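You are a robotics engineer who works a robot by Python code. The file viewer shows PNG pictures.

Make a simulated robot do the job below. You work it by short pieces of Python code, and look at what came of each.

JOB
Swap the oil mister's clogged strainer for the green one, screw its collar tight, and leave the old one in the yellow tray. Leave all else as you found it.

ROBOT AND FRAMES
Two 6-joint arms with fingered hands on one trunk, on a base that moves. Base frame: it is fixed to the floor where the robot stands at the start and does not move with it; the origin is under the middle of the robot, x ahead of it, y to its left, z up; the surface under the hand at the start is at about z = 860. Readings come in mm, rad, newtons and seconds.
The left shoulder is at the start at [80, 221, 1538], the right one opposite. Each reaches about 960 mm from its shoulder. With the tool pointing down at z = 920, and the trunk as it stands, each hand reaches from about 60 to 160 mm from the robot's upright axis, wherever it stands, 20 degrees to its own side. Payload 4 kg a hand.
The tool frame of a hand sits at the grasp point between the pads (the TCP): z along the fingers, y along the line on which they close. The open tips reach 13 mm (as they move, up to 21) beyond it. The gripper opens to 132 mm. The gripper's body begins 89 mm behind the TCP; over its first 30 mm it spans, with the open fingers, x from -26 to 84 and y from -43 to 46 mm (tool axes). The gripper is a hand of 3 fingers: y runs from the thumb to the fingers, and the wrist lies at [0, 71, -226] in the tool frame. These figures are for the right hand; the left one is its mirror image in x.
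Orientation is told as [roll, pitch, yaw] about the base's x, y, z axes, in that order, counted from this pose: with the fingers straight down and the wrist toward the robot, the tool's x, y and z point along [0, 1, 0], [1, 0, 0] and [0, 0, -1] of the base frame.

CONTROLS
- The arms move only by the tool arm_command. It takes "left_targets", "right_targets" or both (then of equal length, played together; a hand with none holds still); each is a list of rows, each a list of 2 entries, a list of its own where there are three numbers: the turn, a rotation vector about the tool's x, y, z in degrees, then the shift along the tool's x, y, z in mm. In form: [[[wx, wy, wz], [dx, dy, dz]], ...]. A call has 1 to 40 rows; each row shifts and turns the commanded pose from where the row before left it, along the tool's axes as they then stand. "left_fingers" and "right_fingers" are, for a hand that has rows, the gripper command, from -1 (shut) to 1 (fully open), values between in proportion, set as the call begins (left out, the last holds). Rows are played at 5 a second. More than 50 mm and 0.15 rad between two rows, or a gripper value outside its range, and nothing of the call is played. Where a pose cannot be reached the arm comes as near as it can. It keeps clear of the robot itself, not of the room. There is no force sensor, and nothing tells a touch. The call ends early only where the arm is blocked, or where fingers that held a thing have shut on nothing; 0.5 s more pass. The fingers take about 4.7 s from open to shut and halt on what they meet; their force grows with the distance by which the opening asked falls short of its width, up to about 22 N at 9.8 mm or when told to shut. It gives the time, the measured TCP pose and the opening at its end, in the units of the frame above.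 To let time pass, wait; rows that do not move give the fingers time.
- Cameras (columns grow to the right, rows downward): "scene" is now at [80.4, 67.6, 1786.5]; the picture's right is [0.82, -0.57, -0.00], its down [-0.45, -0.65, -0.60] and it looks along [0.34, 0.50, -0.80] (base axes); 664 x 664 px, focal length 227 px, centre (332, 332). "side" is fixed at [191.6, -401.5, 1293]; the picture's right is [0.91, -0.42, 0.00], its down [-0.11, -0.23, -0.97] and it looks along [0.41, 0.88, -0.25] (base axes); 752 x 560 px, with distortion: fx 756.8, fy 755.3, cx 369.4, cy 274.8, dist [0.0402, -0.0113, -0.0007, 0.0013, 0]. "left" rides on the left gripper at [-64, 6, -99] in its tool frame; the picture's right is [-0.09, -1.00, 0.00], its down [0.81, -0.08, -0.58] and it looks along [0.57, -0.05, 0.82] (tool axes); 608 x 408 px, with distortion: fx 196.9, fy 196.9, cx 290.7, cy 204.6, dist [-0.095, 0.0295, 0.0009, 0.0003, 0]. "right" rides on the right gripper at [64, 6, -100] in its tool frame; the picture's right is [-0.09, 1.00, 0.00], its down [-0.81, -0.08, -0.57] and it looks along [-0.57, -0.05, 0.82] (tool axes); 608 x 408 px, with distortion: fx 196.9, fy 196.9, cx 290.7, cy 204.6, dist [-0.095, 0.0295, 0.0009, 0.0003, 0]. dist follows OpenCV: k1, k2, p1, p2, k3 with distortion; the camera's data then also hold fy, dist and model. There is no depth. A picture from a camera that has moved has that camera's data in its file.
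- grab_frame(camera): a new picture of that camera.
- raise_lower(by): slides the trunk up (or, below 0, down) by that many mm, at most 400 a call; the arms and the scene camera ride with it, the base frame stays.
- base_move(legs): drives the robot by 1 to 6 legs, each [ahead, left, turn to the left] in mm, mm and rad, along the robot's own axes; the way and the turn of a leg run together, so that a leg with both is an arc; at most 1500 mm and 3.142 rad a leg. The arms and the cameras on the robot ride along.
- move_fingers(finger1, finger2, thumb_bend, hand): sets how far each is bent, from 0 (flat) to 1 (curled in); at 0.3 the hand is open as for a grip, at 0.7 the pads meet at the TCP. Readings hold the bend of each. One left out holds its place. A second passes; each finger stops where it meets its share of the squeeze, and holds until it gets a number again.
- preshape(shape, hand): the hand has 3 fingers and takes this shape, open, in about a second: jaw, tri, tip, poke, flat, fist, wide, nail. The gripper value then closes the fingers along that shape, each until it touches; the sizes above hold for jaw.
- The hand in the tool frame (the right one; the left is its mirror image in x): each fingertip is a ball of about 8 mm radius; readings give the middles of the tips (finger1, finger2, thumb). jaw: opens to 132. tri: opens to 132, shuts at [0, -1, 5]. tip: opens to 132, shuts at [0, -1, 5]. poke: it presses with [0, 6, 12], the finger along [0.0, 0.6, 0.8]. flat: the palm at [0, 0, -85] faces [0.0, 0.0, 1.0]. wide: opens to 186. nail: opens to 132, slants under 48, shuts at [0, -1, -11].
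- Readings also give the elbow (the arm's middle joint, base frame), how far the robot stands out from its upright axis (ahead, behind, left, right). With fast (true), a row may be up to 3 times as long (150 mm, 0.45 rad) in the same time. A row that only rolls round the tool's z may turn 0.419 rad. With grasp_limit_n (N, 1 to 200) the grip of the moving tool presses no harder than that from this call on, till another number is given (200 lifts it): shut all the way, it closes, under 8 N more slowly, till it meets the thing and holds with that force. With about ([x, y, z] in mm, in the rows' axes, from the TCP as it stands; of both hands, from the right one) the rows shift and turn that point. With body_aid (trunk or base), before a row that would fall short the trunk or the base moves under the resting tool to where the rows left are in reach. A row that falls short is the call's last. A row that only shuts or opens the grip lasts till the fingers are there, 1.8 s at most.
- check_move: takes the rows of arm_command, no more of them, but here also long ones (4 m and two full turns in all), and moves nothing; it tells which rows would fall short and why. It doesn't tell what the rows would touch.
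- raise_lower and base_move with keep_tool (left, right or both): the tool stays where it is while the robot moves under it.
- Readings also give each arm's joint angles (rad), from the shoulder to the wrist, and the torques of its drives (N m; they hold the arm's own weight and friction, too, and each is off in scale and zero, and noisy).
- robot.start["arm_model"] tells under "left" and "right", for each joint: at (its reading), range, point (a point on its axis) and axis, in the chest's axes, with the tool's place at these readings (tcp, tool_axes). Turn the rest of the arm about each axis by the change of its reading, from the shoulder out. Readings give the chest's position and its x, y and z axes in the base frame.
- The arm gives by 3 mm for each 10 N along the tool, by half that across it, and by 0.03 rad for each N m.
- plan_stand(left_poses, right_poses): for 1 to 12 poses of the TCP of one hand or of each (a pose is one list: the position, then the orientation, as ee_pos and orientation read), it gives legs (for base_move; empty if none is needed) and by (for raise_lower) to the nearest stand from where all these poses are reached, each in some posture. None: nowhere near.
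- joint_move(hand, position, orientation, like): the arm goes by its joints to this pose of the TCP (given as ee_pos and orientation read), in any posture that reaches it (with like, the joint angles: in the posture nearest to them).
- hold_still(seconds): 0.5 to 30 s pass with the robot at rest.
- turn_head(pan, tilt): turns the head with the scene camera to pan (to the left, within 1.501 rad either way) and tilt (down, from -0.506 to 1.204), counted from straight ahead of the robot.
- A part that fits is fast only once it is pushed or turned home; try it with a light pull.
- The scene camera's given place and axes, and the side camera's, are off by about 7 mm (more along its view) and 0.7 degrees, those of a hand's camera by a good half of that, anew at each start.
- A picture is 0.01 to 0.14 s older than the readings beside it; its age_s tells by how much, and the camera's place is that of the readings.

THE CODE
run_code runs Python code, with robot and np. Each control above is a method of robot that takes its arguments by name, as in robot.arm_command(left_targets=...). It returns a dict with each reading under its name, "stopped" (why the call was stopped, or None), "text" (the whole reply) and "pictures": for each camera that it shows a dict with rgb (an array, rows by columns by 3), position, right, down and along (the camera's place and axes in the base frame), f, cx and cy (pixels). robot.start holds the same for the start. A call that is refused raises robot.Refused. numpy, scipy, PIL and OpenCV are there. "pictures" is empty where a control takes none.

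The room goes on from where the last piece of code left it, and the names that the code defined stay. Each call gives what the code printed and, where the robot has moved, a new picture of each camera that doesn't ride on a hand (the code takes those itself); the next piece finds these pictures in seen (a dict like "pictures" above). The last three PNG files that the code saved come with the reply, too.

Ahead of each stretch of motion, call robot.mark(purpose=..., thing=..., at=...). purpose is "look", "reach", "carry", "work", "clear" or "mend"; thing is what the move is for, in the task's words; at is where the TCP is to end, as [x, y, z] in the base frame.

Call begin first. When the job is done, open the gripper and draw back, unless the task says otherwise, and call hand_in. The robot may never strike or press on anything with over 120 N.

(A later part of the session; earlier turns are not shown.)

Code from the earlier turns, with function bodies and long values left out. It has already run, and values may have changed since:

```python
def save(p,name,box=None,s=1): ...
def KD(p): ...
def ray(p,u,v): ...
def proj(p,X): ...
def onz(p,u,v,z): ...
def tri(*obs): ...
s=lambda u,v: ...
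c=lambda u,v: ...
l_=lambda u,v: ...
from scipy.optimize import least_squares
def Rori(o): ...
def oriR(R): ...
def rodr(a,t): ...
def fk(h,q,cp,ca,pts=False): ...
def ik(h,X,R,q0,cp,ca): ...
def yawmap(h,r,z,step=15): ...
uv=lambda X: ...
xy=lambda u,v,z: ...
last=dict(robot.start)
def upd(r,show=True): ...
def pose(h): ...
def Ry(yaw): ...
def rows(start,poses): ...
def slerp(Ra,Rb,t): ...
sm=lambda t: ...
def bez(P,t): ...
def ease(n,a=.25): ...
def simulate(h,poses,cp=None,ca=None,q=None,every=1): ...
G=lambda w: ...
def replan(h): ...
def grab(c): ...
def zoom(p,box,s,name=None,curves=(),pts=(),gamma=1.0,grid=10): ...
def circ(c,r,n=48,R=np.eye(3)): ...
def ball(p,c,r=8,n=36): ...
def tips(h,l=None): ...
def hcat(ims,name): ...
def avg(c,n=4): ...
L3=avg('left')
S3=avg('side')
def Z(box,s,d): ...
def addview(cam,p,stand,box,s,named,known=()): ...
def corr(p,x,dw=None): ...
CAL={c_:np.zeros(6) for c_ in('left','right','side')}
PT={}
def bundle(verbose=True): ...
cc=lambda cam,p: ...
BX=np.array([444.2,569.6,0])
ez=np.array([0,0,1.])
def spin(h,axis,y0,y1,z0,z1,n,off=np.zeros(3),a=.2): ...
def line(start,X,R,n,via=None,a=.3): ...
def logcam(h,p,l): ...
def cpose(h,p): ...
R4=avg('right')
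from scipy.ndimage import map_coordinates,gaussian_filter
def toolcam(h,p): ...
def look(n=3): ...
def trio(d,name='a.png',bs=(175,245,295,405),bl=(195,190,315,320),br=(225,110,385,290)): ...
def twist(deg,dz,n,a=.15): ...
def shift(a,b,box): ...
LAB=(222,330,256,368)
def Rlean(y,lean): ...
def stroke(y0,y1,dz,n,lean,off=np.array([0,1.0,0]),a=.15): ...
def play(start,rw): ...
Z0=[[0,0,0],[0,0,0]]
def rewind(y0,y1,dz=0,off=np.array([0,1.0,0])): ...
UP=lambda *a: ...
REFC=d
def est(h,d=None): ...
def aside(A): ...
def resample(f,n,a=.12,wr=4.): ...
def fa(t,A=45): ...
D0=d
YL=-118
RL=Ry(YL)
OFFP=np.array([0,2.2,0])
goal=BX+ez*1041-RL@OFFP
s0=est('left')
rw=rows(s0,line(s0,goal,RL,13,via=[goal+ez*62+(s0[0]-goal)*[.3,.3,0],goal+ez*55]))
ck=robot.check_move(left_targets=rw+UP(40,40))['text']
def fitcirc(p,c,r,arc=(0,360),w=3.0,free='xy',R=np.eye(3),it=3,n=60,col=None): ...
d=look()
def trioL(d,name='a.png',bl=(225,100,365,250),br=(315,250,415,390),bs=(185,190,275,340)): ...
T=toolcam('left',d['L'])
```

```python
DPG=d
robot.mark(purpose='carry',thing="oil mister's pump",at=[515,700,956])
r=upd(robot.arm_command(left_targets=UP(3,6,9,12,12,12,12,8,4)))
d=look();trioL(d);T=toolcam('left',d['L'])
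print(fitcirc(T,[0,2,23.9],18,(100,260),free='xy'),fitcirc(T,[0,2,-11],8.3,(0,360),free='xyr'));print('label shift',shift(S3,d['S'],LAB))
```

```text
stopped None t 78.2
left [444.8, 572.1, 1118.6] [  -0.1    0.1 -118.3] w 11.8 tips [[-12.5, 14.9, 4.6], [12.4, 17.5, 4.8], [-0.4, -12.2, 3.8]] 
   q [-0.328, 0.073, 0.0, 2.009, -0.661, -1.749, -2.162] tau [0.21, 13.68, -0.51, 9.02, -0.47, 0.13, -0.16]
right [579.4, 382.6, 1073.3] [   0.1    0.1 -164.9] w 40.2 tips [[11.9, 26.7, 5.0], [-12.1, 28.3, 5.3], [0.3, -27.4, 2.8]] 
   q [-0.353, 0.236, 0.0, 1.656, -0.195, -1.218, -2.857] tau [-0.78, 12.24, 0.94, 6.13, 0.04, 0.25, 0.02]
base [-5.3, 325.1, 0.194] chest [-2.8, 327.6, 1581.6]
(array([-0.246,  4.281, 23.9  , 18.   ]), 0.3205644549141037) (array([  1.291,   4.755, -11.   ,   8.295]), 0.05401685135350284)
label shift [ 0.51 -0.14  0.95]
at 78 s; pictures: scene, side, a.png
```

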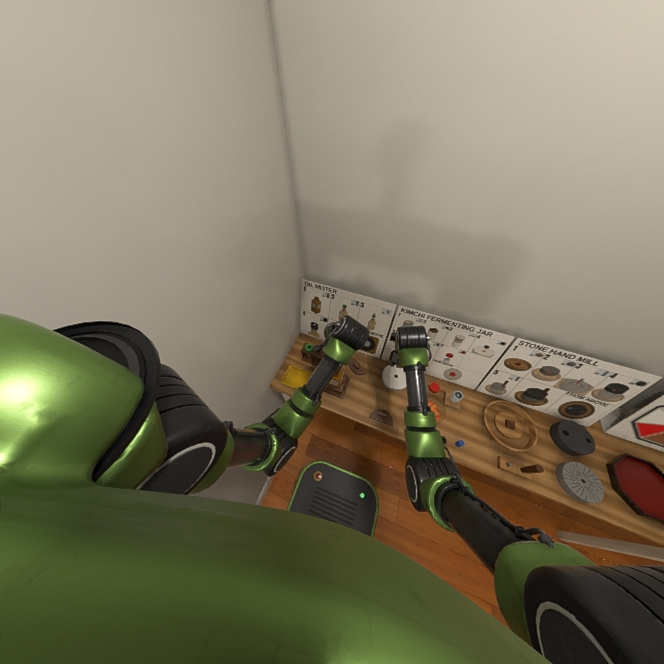

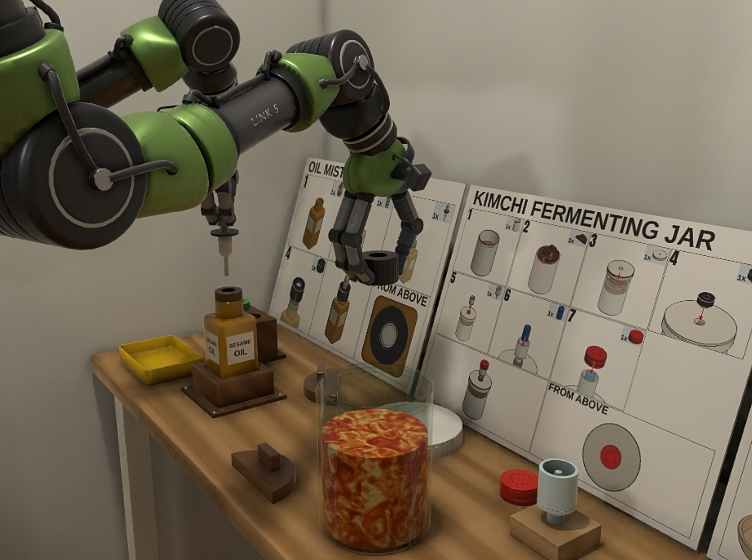

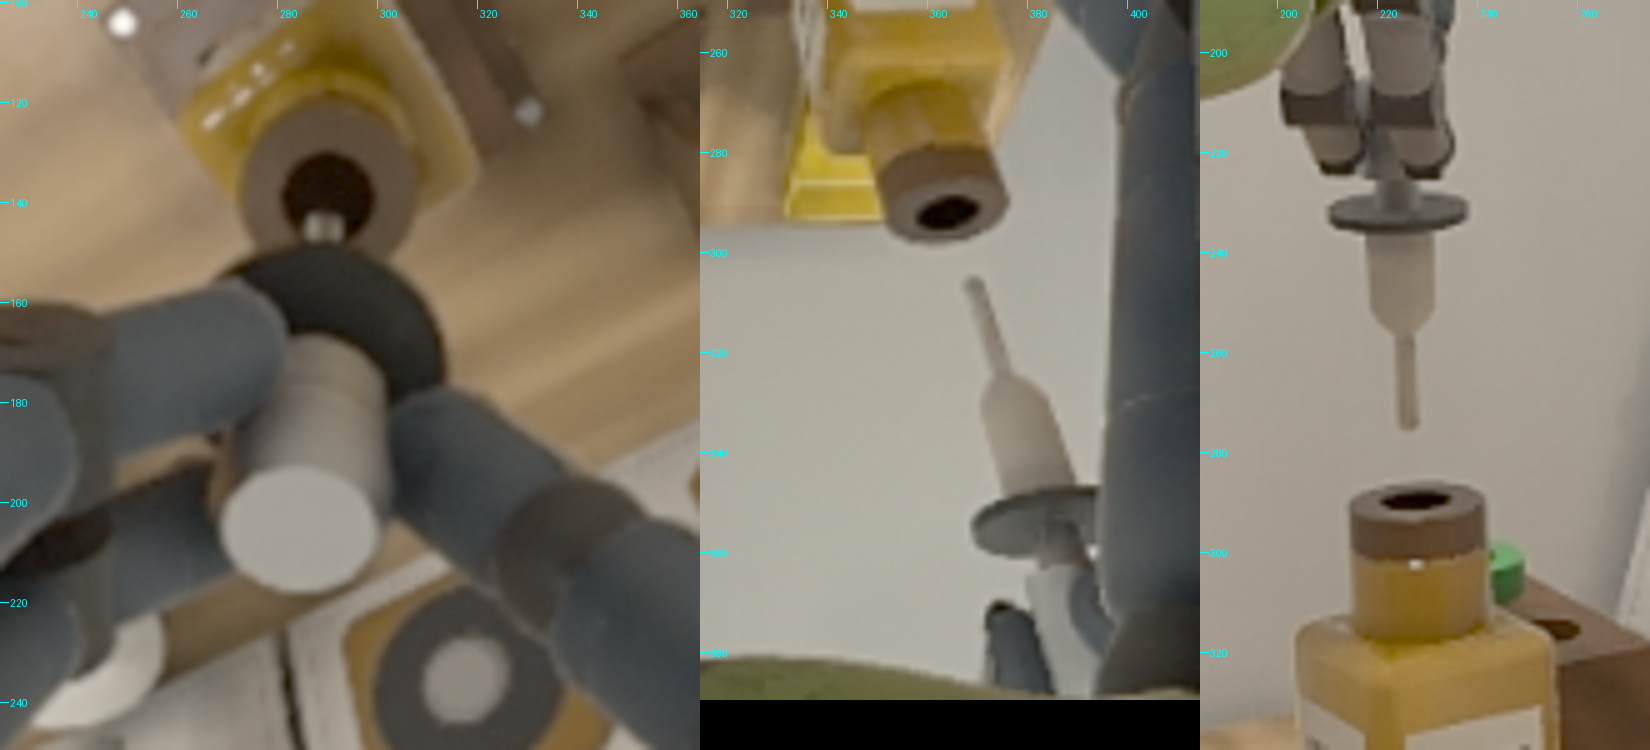

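```python
DPU=d
X,R=est('left');Rr=cc('right',d['R']);Ss=cc('side',d['S']);Ll=cc('left',d['L'])
zl=lambda u,v:(225+u/5-.5,100+v/5-.5);zr=lambda u,v:(315+(u-700)/5-.5,250+v/5-.5);zs=lambda u,v:(185+(u-1200)/5-.5,190+v/5-.5)
tip=tri((Ll,)+zl(325,226),(Rr,)+zr(974,283),(Ss,)+zs(1408,425));bore=tri((Ll,)+zl(328,196),(Rr,)+zr(947,212),(Ss,)+zs(1416,500))
print(tip,bore,R.T@(tip[0]-X))
T=toolcam('left',d['L']);print('tip tool',onz(T,*zl(325,226),84),'bore',fitcirc(T,[0,2,105.5],9.7,(40,320),free='xyr'))
OFFP=np.array([0,3.9,0])
HOLE=PT['hole'].copy();goal=np.r_[HOLE[:2],1024]-RL@OFFP
s0=est('left');rw=rows(s0,line(s0,goal,RL,12,via=[s0[0]+(goal-s0[0])*[.6,.6,0],goal+ez*65]))
ck=robot.check_move(left_targets=rw+UP(-35,-35))['text'];print(ck)
if ck.startswith('every row'):
    r=upd(robot.arm_command(left_targets=rw))
    d=look();print(est('left')[0],goal);trioL(d,br=(255,260,355,400),bs=(205,190,295,340))
    T=toolcam('left',d['L']);print('hole in tool',fitcirc(T,[0,3.9,est('left')[0][2]-928.9],12.5,(60,300),free='xyr'))
```

```text
(array([ 443.568,  569.385, 1035.528]), [0.6, 0.6, 0.6]) (array([ 444.794,  569.585, 1014.046]), [0.3, 0.2, 0.3]) [-0.252  3.451 83.438]
tip tool [-0.305  2.955 84.   ] bore (array([  1.352,   2.392, 105.5  ,   9.45 ]), 0.06793503264024962)
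every row is in reach
left fingertips at the last pose, as now bent (base frame): [[499.0, 692.0, 949.0], [519.0, 679.0, 949.0], [522.0, 711.0, 950.0]]
stopped None t 81.2
left [515.8, 699.3, 1024.5] [  -0.2    0.1 -118.3] w 11.8 tips [[-12.5, 14.9, 4.6], [12.4, 17.5, 4.8], [-0.4, -12.2, 3.8]] 
   q [-0.023, 0.204, 0.0, 1.557, -0.553, -1.325, -2.218] tau [0.51, 16.69, -1.07, 9.62, -0.45, 0.29, -0.17]
right [579.4, 382.9, 1073.2] [   0.2    0.1 -164.9] w 40.2 tips [[11.9, 26.7, 5.0], [-12.1, 28.3, 5.3], [0.3, -27.4, 2.8]] 
   q [-0.354, 0.236, 0.0, 1.656, -0.195, -1.22, -2.857] tau [-0.42, 13.42, 1.22, 6.29, -0.04, 0.16, 0.01]
base [-5.3, 325.1, 0.194] chest [-2.4, 328.0, 1581.6]
[ 515.827  700.286 1024.601] [ 516.221  701.273 1024.   ]
hole in tool (array([-0.931,  3.472, 95.701, 13.715]), 0.1576924560841)
at 81 s; pictures: scene, side, a.png
```

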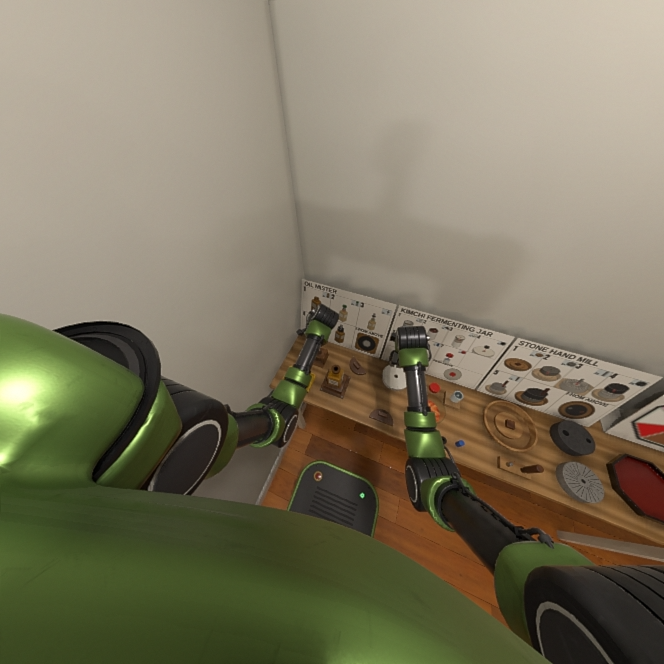

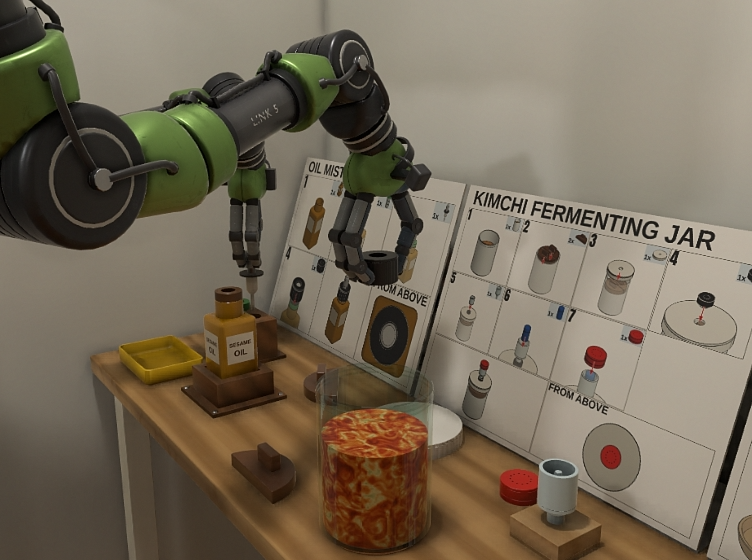

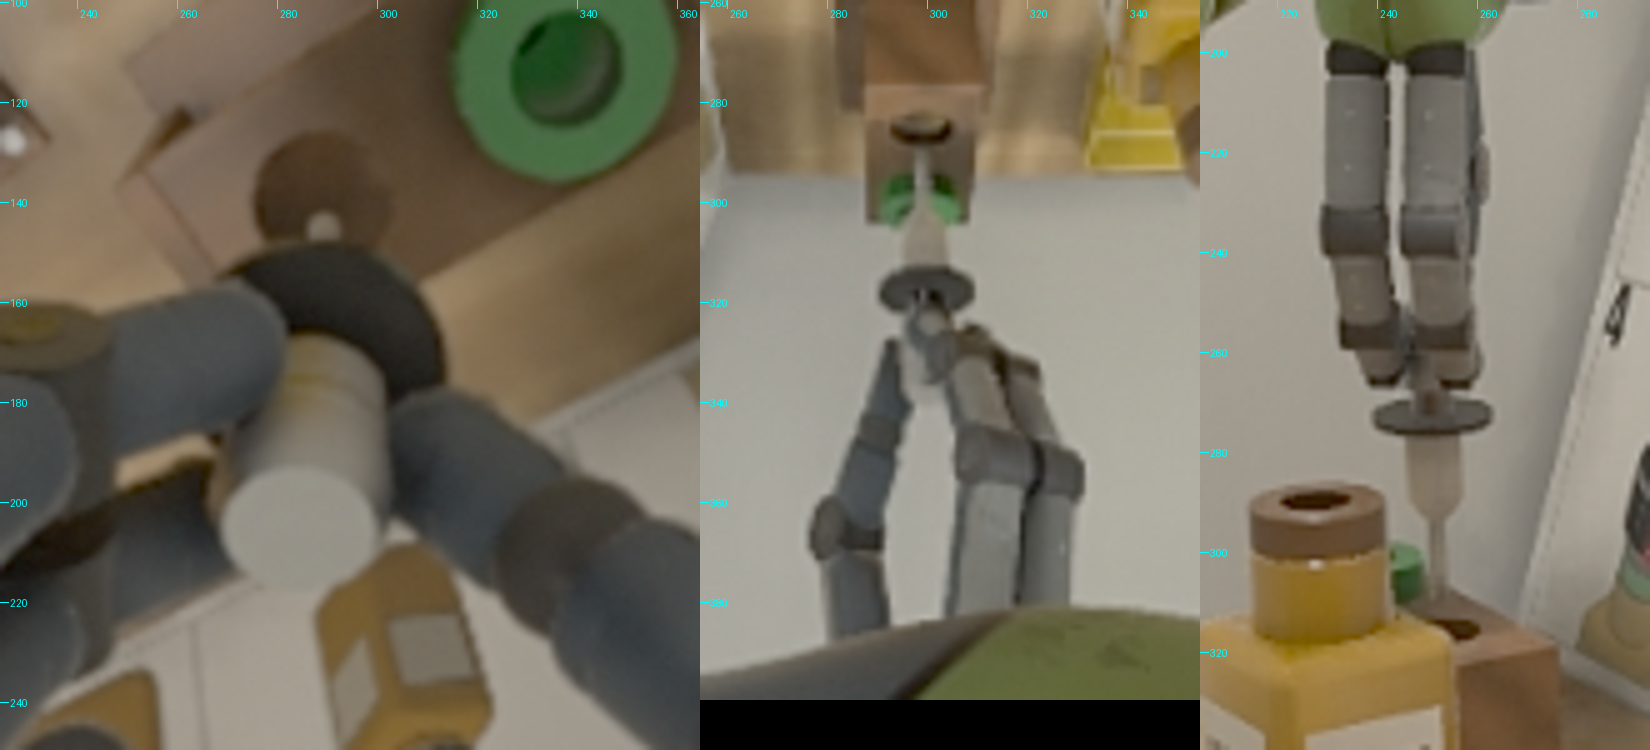

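```python
DH=d;X,R=est('left');gt=R.T@(PT['green']-X);print(gt,fitcirc(T,gt,18,free='xyr',col=[-.5,1,-.5]))
print(fitcirc(cc('left',d['L']),PT['green'],18,free='xyr',col=[-.5,1,-.5]))
rw=UP(-6,-12,-14,-13,-10,-7,-4,-2,-1);rw[0][1][0]=-.6
r=upd(robot.arm_command(left_targets=rw))
d=look();print(est('left')[0]);trioL(d,br=(255,240,355,380),bs=(205,220,295,370));T=toolcam('left',d['L'])
print(fitcirc(T,[0,4,23.9],18,(100,260),free='xy'),fitcirc(T,[1,4.5,-11],8.3,(0,360),free='xyr'))
X,R=est('left');gt=R.T@(PT['green']-X);print(gt,fitcirc(T,gt,18,free='xyr',col=[-.5,1,-.5]))
save(d['L'],'l.png',s=2)
```

```text
[-30.45  -35.628  83.167] (array([-32.195, -35.443,  83.167,  19.357]), 0.28456988563941216)
(array([503.842, 747.555, 941.569,  19.396]), 0.26526342336357717)
stopped None t 83.7
left [515.5, 700.6, 954.8] [   0.3   -0.2 -117.7] w 12.9 tips [[-12.5, 14.9, 4.6], [11.9, 16.2, 4.9], [-0.4, -12.2, 3.8]] 
   q [-0.017, 0.209, 0.0, 1.353, -0.583, -1.155, -2.098] tau [0.43, 15.72, -0.43, 8.8, -0.31, -0.03, -0.17]
right [579.3, 382.8, 1073.2] [   0.2    0.1 -164.9] w 40.2 tips [[11.9, 26.7, 5.0], [-12.1, 28.3, 5.3], [0.3, -27.4, 2.8]] 
   q [-0.354, 0.236, 0.0, 1.656, -0.195, -1.218, -2.857] tau [-0.55, 13.39, 2.03, 6.34, 0.02, 0.33, -0.08]
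base [-5.3, 325.1, 0.194] chest [-2.5, 327.9, 1581.6]
[515.653 701.334 955.126]
(array([-0.767,  3.701, 23.9  , 18.   ]), 0.2273682025324132) (array([  1.68 ,   3.976, -11.   ,   8.343]), 0.13469624897729626)
[-29.829 -35.18   13.294] (array([-32.121, -36.1  ,  13.294,  18.763]), 0.26020550240219775)
at 84 s; pictures: scene, side, a.png, l.png
```

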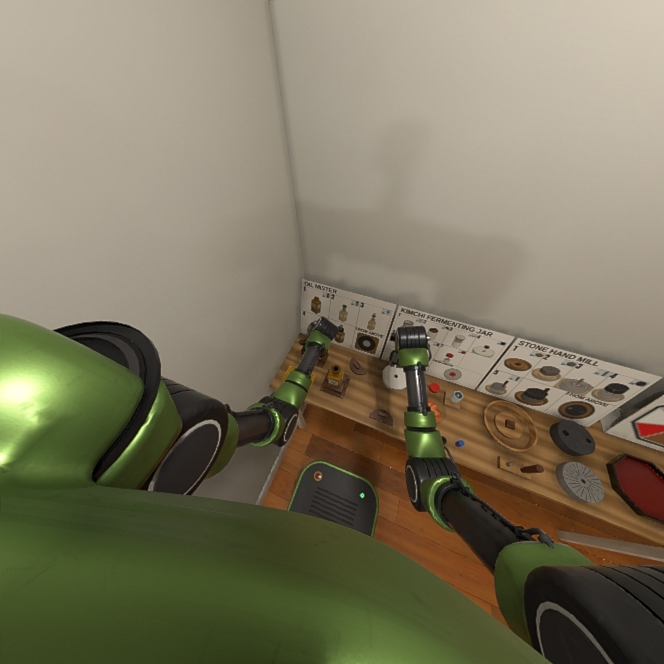

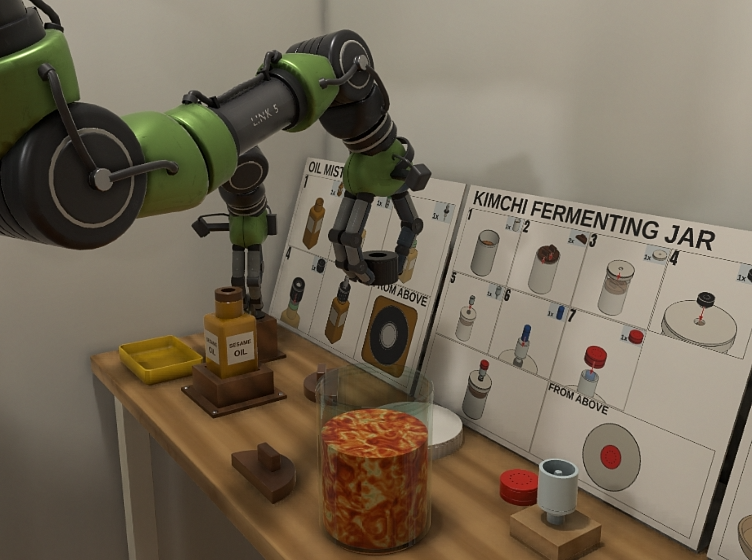

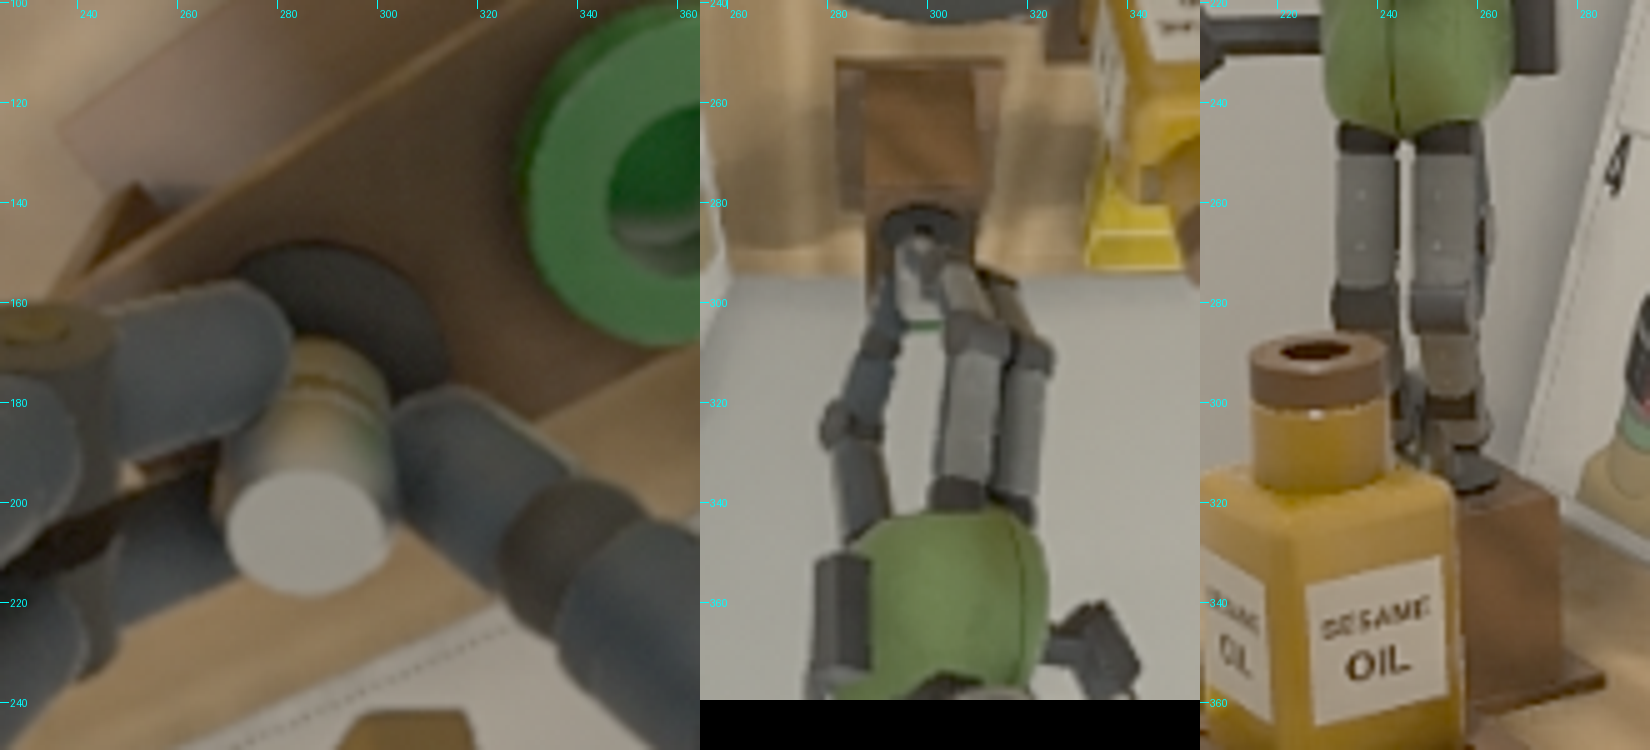

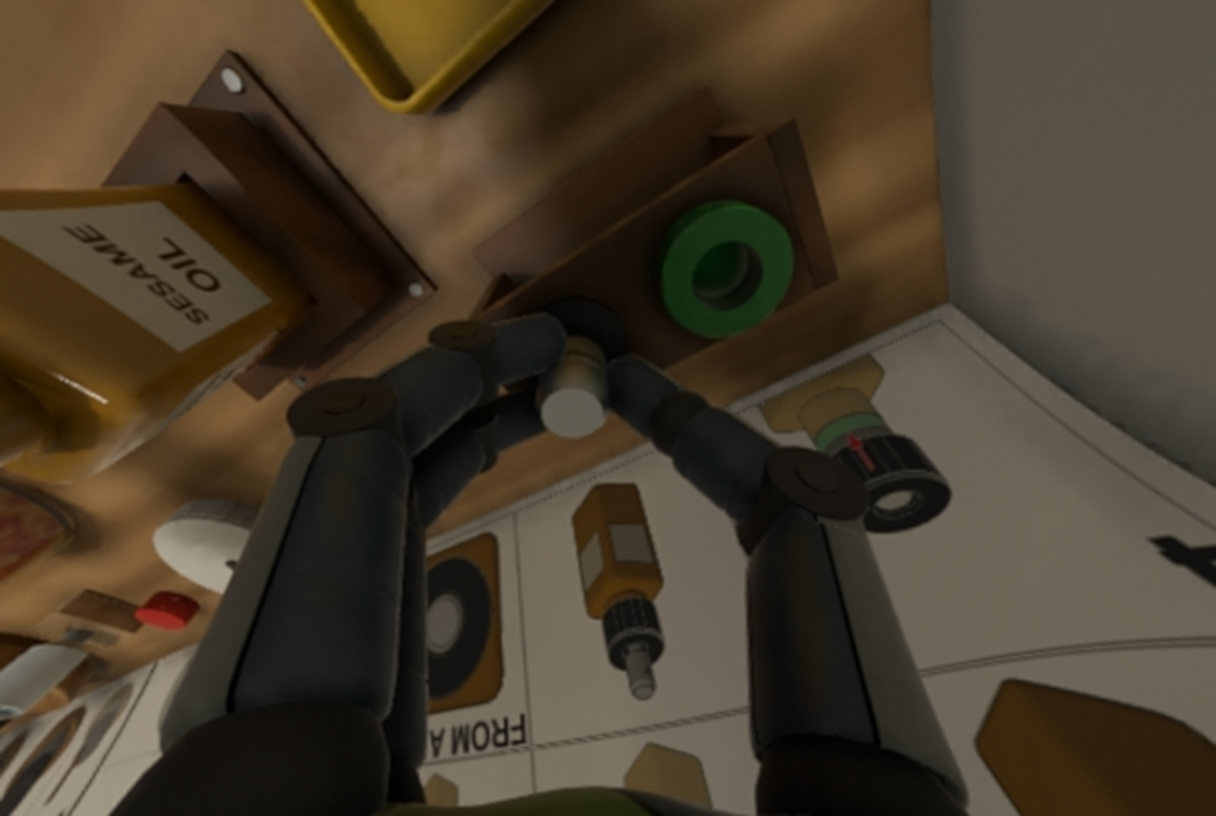

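```python
DPR=d;PARK=est('left')
def arch(s0,goal,R,n,ztop,k=4):
    a=s0[0];A=np.r_[a[:2],ztop];B=np.r_[goal[:2],ztop]
    return resample(lambda t:(bez([a]+[A]*(k//2)+[B]*(k//2)+[goal],t),slerp(s0[1],R,t)),n,.25)
BX=np.array([444.8,569.6,0]);OFFS=np.array([0,2.2,0])
goal=BX+ez*1013.5-RL@OFFS
ps=arch(PARK,goal,RL,16,1062);print([ (round(np.linalg.norm((p[0]-goal)[:2])),round(p[0][2])) for p in ps])
rw=rows(PARK,ps);ck=robot.check_move(left_targets=rw)['text'];print(ck)
if ck.startswith('every row'):
    robot.mark(purpose='clear',thing="oil mister's pump",at=[515,701,1000])
    r=upd(robot.arm_command(left_targets=[Z0],left_fingers=G(32)),False);print(last['left_width'])
    DPO=look();trioL(DPO,'b.png',br=(255,240,355,380),bs=(205,220,295,370));T=toolcam('left',DPO['L'])
    print(fitcirc(T,[0,4,23],18,(70,290),free='xy'),fitcirc(T,[1,4.5,-12],8.3,(0,360),free='xyr'))
    if last['left_width']>24:
        robot.mark(purpose='reach',thing="clogged strainer",at=goal.round().tolist())
        r=upd(robot.arm_command(left_targets=rw,left_fingers=G(52)))
        d=look();print(est('left')[0],goal);trioL(d,bs=(185,220,275,370));T=toolcam('left',d['L'])
        z=est('left')[0][2]-1014;print(fitcirc(T,[0,2,z],9.5,free='xyr',w=5),fitcirc(T,[0,2,z],18.3,(-90,90),free='xyr',w=4))
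```

```text
[(147, 960), (147, 970), (147, 985), (145, 1004), (141, 1022), (130, 1038), (115, 1049), (96, 1054), (78, 1057), (59, 1058), (40, 1056), (21, 1053), (5, 1043), (1, 1029), (0, 1019), (0, 1014)]
every row is in reach
left fingertips at the last pose, as now bent (base frame): [[428.0, 563.0, 1008.0], [449.0, 551.0, 1008.0], [452.0, 581.0, 1009.0]]
32.6
(array([ 0.583,  3.539, 23.   , 18.   ]), 0.2997181670891469) (array([  1.526,   3.826, -12.   ,   8.259]), 0.1364778212200491)
stopped None t 88.5
left [446.9, 571.0, 1013.2] [  -0.2    0.1 -118. ] w 51.9 tips [[-11.9, 33.8, 5.1], [11.7, 34.7, 4.9], [-0.4, -35.1, 4.5]] 
   q [-0.328, 0.007, 0.0, 1.766, -0.651, -1.504, -1.972] tau [-0.21, 11.76, -0.2, 9.33, -0.49, 0.15, -0.12]
right [579.5, 382.7, 1073.3] [   0.1    0.1 -164.9] w 40.4 tips [[11.9, 26.7, 5.0], [-12.1, 28.3, 5.3], [0.3, -27.4, 2.8]] 
   q [-0.353, 0.237, 0.0, 1.655, -0.195, -1.218, -2.857] tau [-0.24, 12.03, 1.2, 6.41, -0.07, 0.27, -0.02]
base [-5.3, 325.1, 0.194] chest [-2.8, 327.6, 1581.6]
[ 446.599  571.144 1013.333] [ 445.833  571.542 1013.5  ]
(array([-0.002,  1.887, -0.667,  9.719]), 0.11248804881077767) (array([-0.286,  1.991, -0.667, 18.366]), 0.15413231816345765)
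at 89 s; pictures: scene, side, b.png, a.png
```

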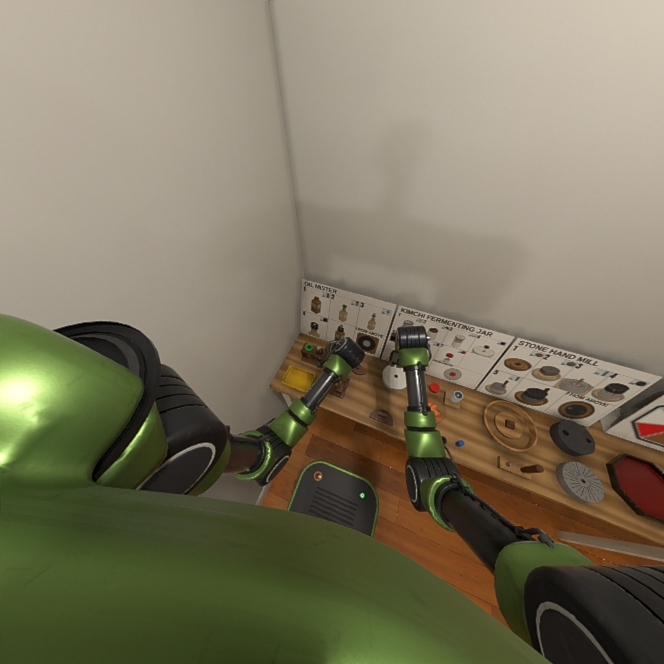

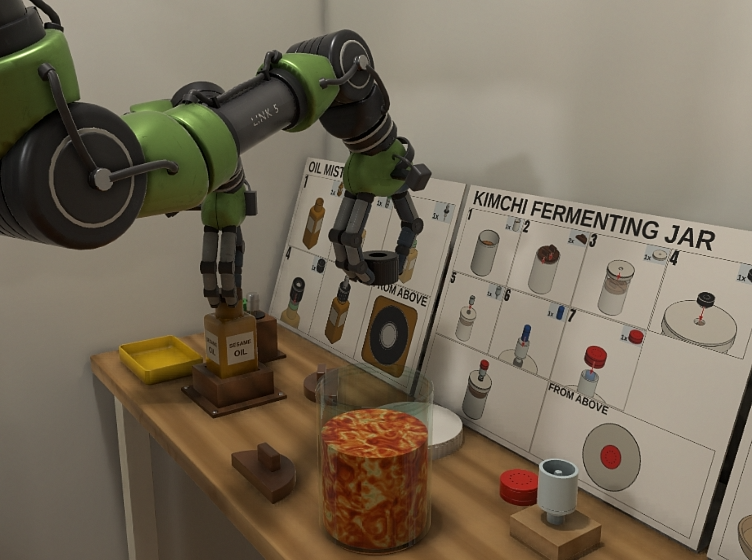

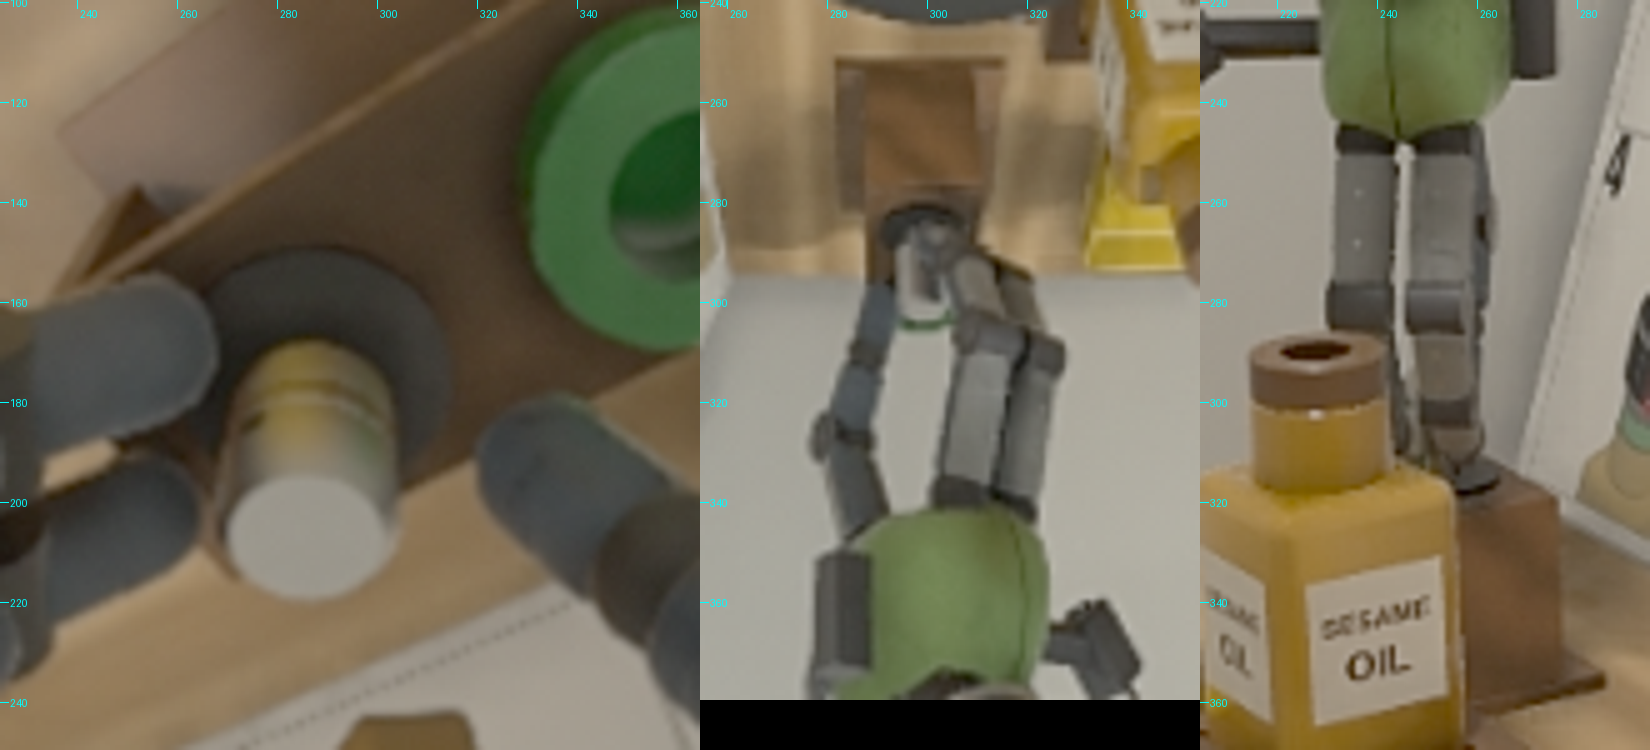

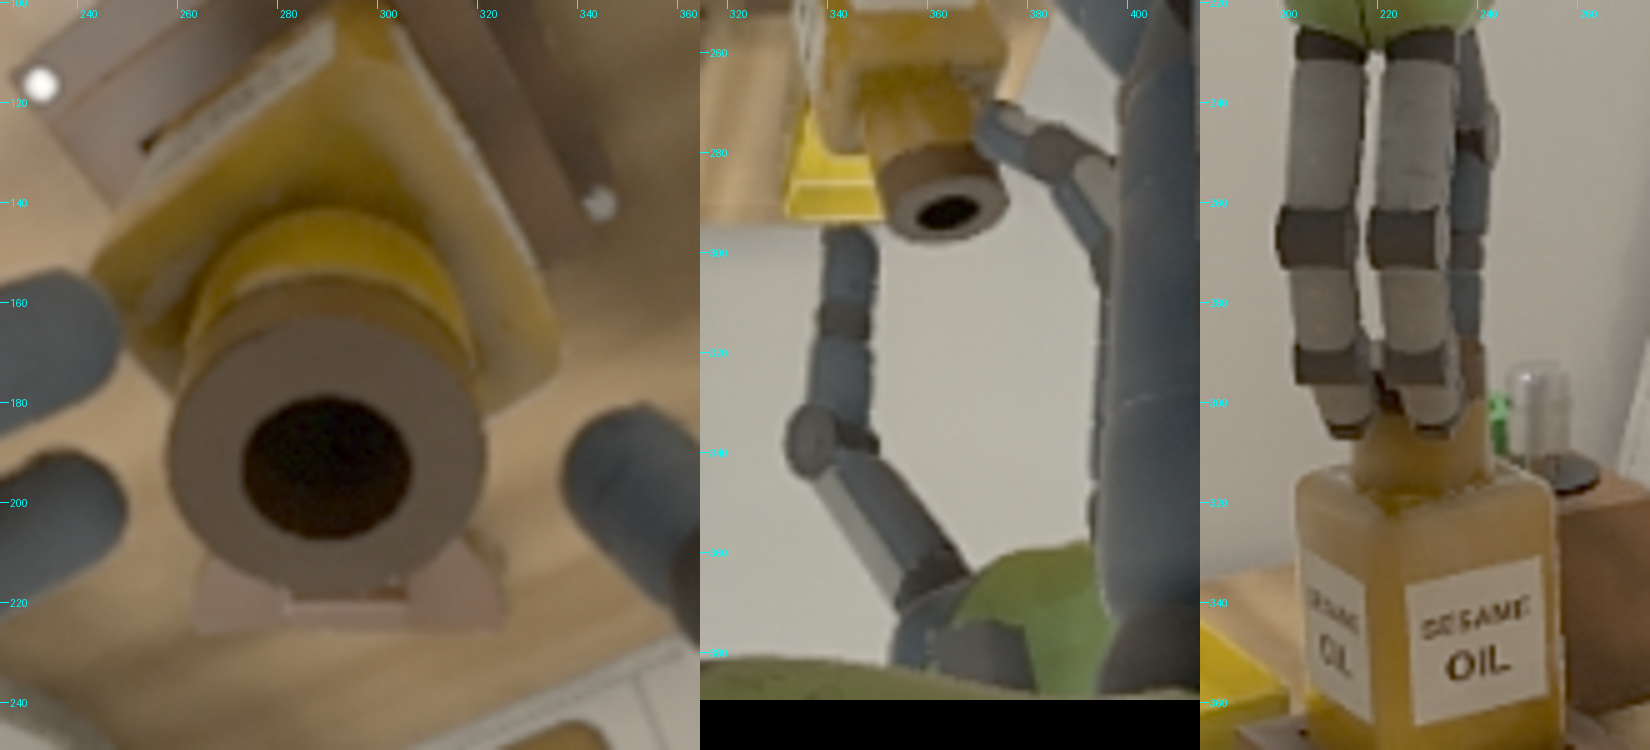

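```python
DSO=d
r=upd(robot.arm_command(left_targets=[[[0,0,0],[0,0,0.5]],Z0,Z0,Z0,Z0],left_fingers=-1,grasp_limit_n=10),False);print(last['left_width'],last['left_fingertips'])
DSG=look();T=toolcam('left',DSG['L']);print(est('left')[0],fitcirc(T,[0,2,-1.2],9.7,free='xyr'))
robot.mark(purpose='carry',thing="clogged strainer",at=[372,715,900])
r=upd(robot.arm_command(left_targets=UP(2,4,4)))
d=look();trioL(d,bs=(185,220,275,370));T=toolcam('left',d['L']);print(fitcirc(T,[0,2,-1.2],9.7,free='xyr'));print('label shift',shift(S3,d['S'],LAB))
```

```text
30.6 [[-12.2, 24.5, 4.9], [12.4, 23.4, 4.6], [0.0, -23.0, 4.4]]
[ 445.941  570.588 1012.098] (array([ 0.231,  1.543, -1.2  ,  9.862]), 0.07616337695508943)
stopped None t 91.8
left [446.2, 570.3, 1021.6] [  -0.1    0.1 -118.2] w 31.1 tips [[-11.5, 22.6, 5.3], [12.4, 23.4, 4.6], [0.0, -23.0, 4.4]] 
   q [-0.332, 0.009, 0.0, 1.791, -0.651, -1.527, -1.988] tau [0.53, 12.57, -0.56, 10.28, -0.47, 0.06, -0.15]
right [579.4, 382.6, 1073.3] [   0.1    0.1 -164.9] w 40.3 tips [[11.9, 26.7, 5.0], [-12.6, 27.2, 4.8], [0.3, -27.4, 2.8]] 
   q [-0.353, 0.237, 0.0, 1.655, -0.195, -1.218, -2.857] tau [-0.6, 13.14, 0.92, 5.97, 0.06, 0.47, 0.09]
base [-5.3, 325.1, 0.194] chest [-2.9, 327.5, 1581.6]
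(array([ 0.415,  1.489, -1.2  ,  9.819]), 0.0636460612027455)
label shift [ 0.51 -0.09  0.94]
at 92 s; pictures: scene, side, a.png
```

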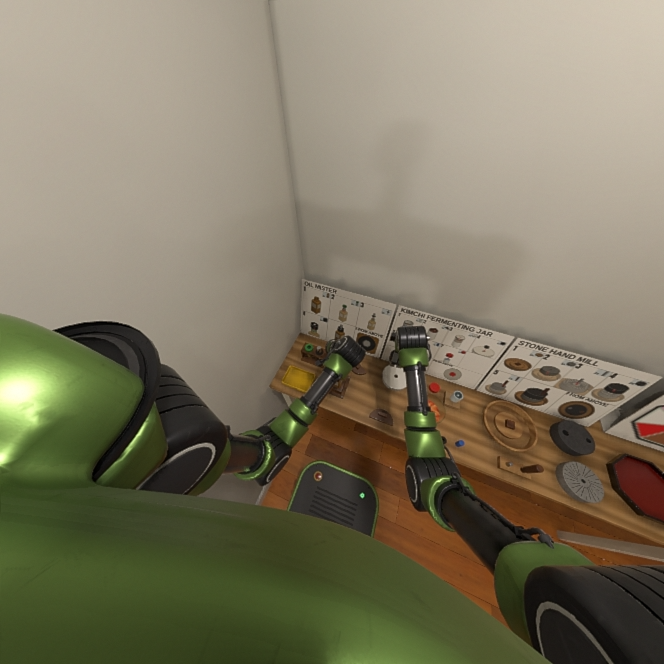

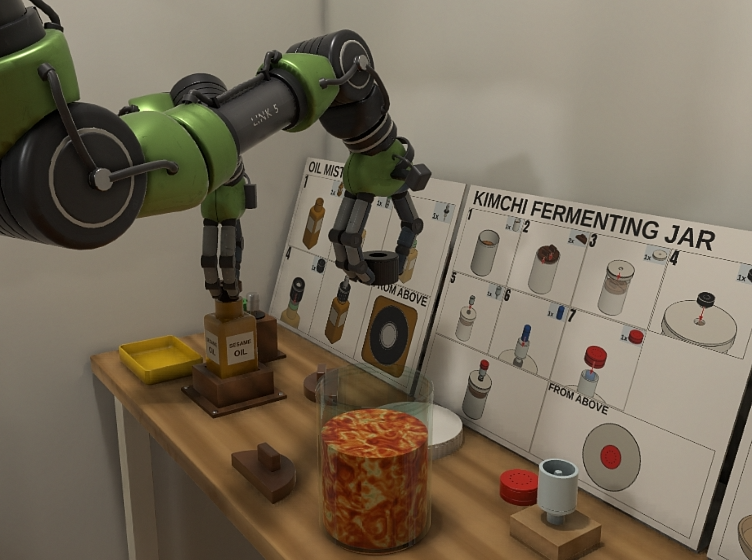

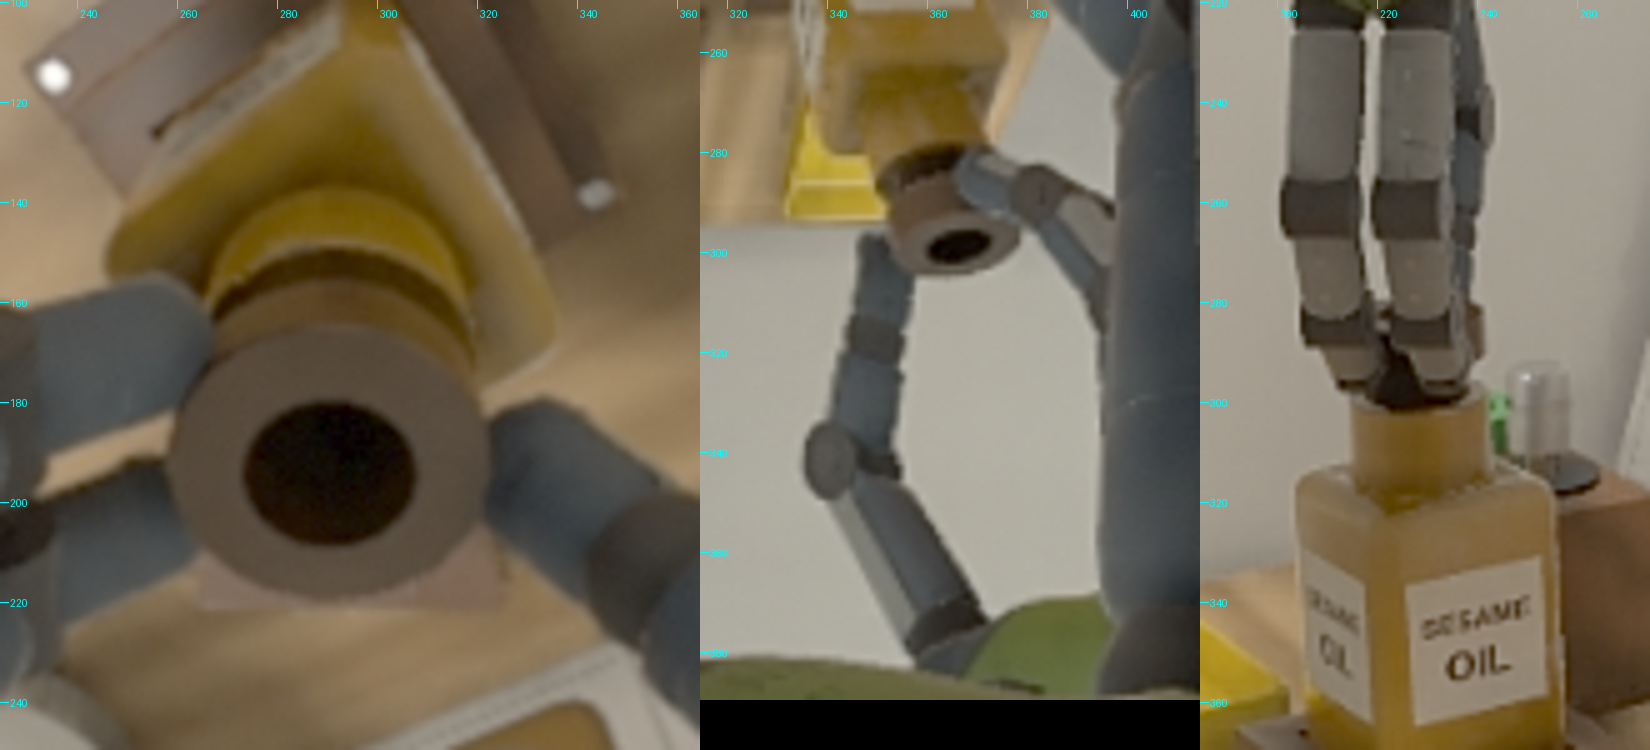

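```python
r=upd(robot.arm_command(left_targets=UP(5,10,12,12,12,10,5)))
d=look();DSU=d;trioL(d,bs=(185,200,275,350));T=toolcam('left',d['L']);print(est('left')[0],fitcirc(T,[0,2,-1.2],9.7,free='xyr'));print('label shift',shift(S3,d['S'],LAB))
```

```text
stopped None t 93.7
left [445.0, 570.5, 1087.8] [  -0.1    0.1 -118.2] w 31.1 tips [[-11.5, 22.6, 5.3], [12.4, 23.4, 4.6], [0.0, -23.0, 4.4]] 
   q [-0.328, 0.045, 0.0, 1.946, -0.654, -1.677, -2.105] tau [0.21, 13.4, -0.34, 10.09, -0.52, 0.06, -0.17]
right [579.4, 382.6, 1073.3] [   0.1    0.1 -164.9] w 40.3 tips [[11.9, 26.7, 5.0], [-12.6, 27.2, 4.8], [0.3, -27.4, 2.8]] 
   q [-0.353, 0.237, 0.0, 1.655, -0.195, -1.218, -2.857] tau [-0.36, 12.9, 0.9, 6.24, -0.1, 0.26, -0.01]
base [-5.3, 325.1, 0.194] chest [-2.8, 327.5, 1581.6]
[ 445.383  570.274 1087.684] (array([ 0.437,  1.5  , -1.2  ,  9.807]), 0.07439657868241609)
label shift [ 0.47 -0.11  0.94]
at 94 s; pictures: scene, side, a.png
```

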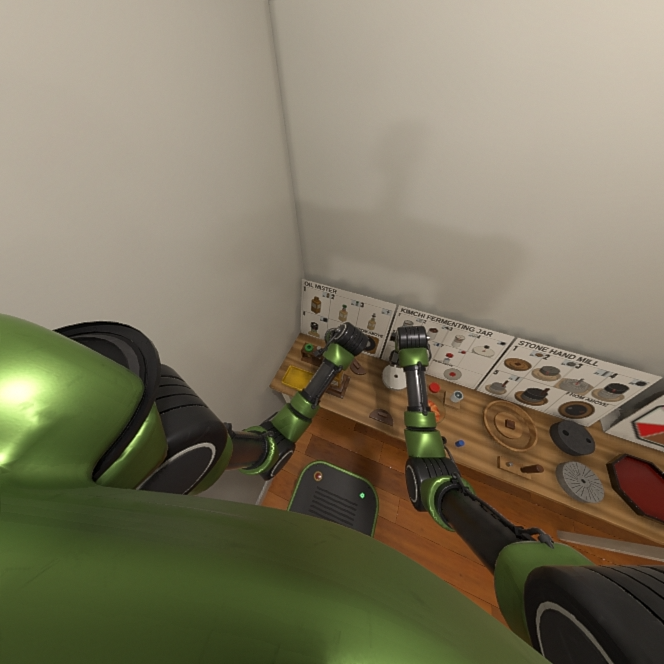

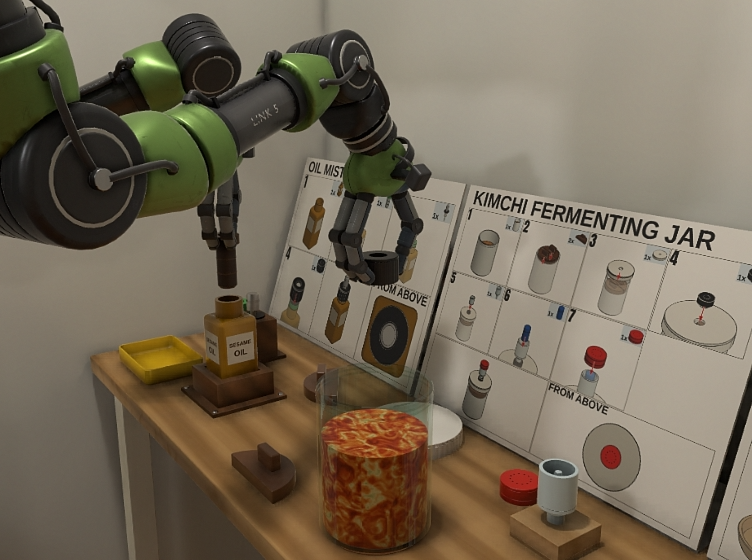

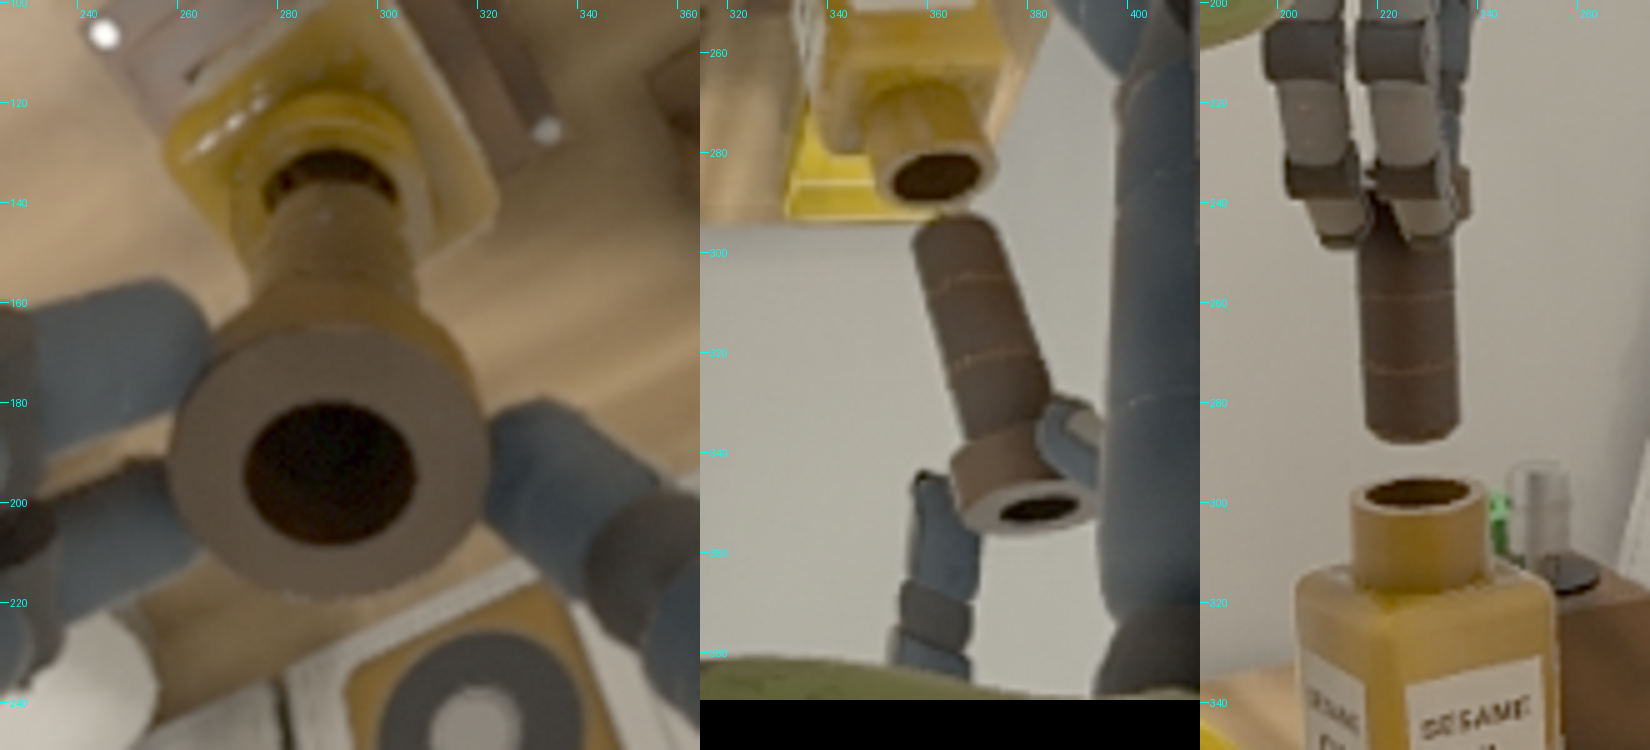

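```python
print('floor',tri((cc('side',S3),50+482/4-.5,170+707/4-.5),(cc('left',L3),200+780/5-.5,100+297/5-.5)))
zs=lambda u,v:(185+(u-1200)/5-.5,200+v/5-.5)
Rr=cc('right',d['R']);Ss=cc('side',d['S'])
bot=tri((Rr,)+zr(952,228),(Ss,)+zs(1413,432));nk=tri((Rr,)+zr(936,177),(Ss,)+zs(1417,494));print(bot,nk)
s0=est('left');LEN=s0[0][2]-bot[0][2];print(LEN)
TC=np.mean([PT[k] for k in('T1','T2','T3','T4')],0)
goal=np.r_[TC[:2],863.5+LEN+5]-RL@[0,1.5,0]
ps=resample(lambda t:(bez([s0[0],s0[0]+(goal-s0[0])*[.7,.7,0]+ez*8,goal+ez*120,goal],t),RL),16,.3)
print([ (round(np.linalg.norm((p[0]-BX)[:2])),round(p[0][2]-LEN)) for p in ps])
rw=rows(s0,ps);ck=robot.check_move(left_targets=rw)['text'];print(ck)
if ck.startswith('every row') and 66<LEN<76:
    robot.mark(purpose='carry',thing="clogged strainer",at=(goal-ez*5).round().tolist())
    r=upd(robot.arm_command(left_targets=rw))
    d=look();print(est('left')[0],goal);trioL(d,bl=(225,70,365,220),br=(300,220,400,360),bs=(115,250,205,400))
```

```text
floor (array([399.194, 782.31 , 868.7  ]), [0.9, 0.9])
(array([ 444.19 ,  570.448, 1018.735]), [0.1, 0.1]) (array([ 444.294,  570.52 , 1001.528]), [0.4, 0.4])
68.94863034943148
[(6, 1019), (16, 1020), (30, 1020), (49, 1019), (70, 1017), (90, 1012), (110, 1004), (128, 992), (142, 976), (153, 957), (160, 937), (164, 917), (166, 898), (167, 884), (167, 874), (167, 868)]
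every row is in reach
left fingertips at the last pose, as now bent (base frame): [[352.0, 706.0, 933.0], [373.0, 695.0, 933.0], [384.0, 741.0, 934.0]]
stopped None t 97.5
left [374.5, 721.8, 938.2] [  -0.1    0.1 -118.2] w 31.1 tips [[-11.5, 22.6, 5.3], [12.4, 23.4, 4.6], [0.0, -23.0, 4.4]] 
   q [0.117, -0.147, 0.0, 1.709, -0.534, -1.082, -2.234] tau [0.81, 8.96, -0.73, 9.65, -0.46, 0.31, -0.05]
right [579.3, 382.9, 1073.3] [   0.2    0.1 -164.9] w 40.3 tips [[11.9, 26.7, 5.0], [-12.6, 27.2, 4.8], [0.3, -27.4, 2.8]] 
   q [-0.353, 0.237, 0.0, 1.655, -0.194, -1.218, -2.857] tau [-0.6, 13.35, 1.64, 5.97, -0.04, 0.4, -0.07]
base [-5.3, 325.1, 0.194] chest [-3.3, 327.9, 1581.6]
[374.641 722.041 938.49 ] [373.216 720.967 937.449]
at 97 s; pictures: scene, side, a.png
```

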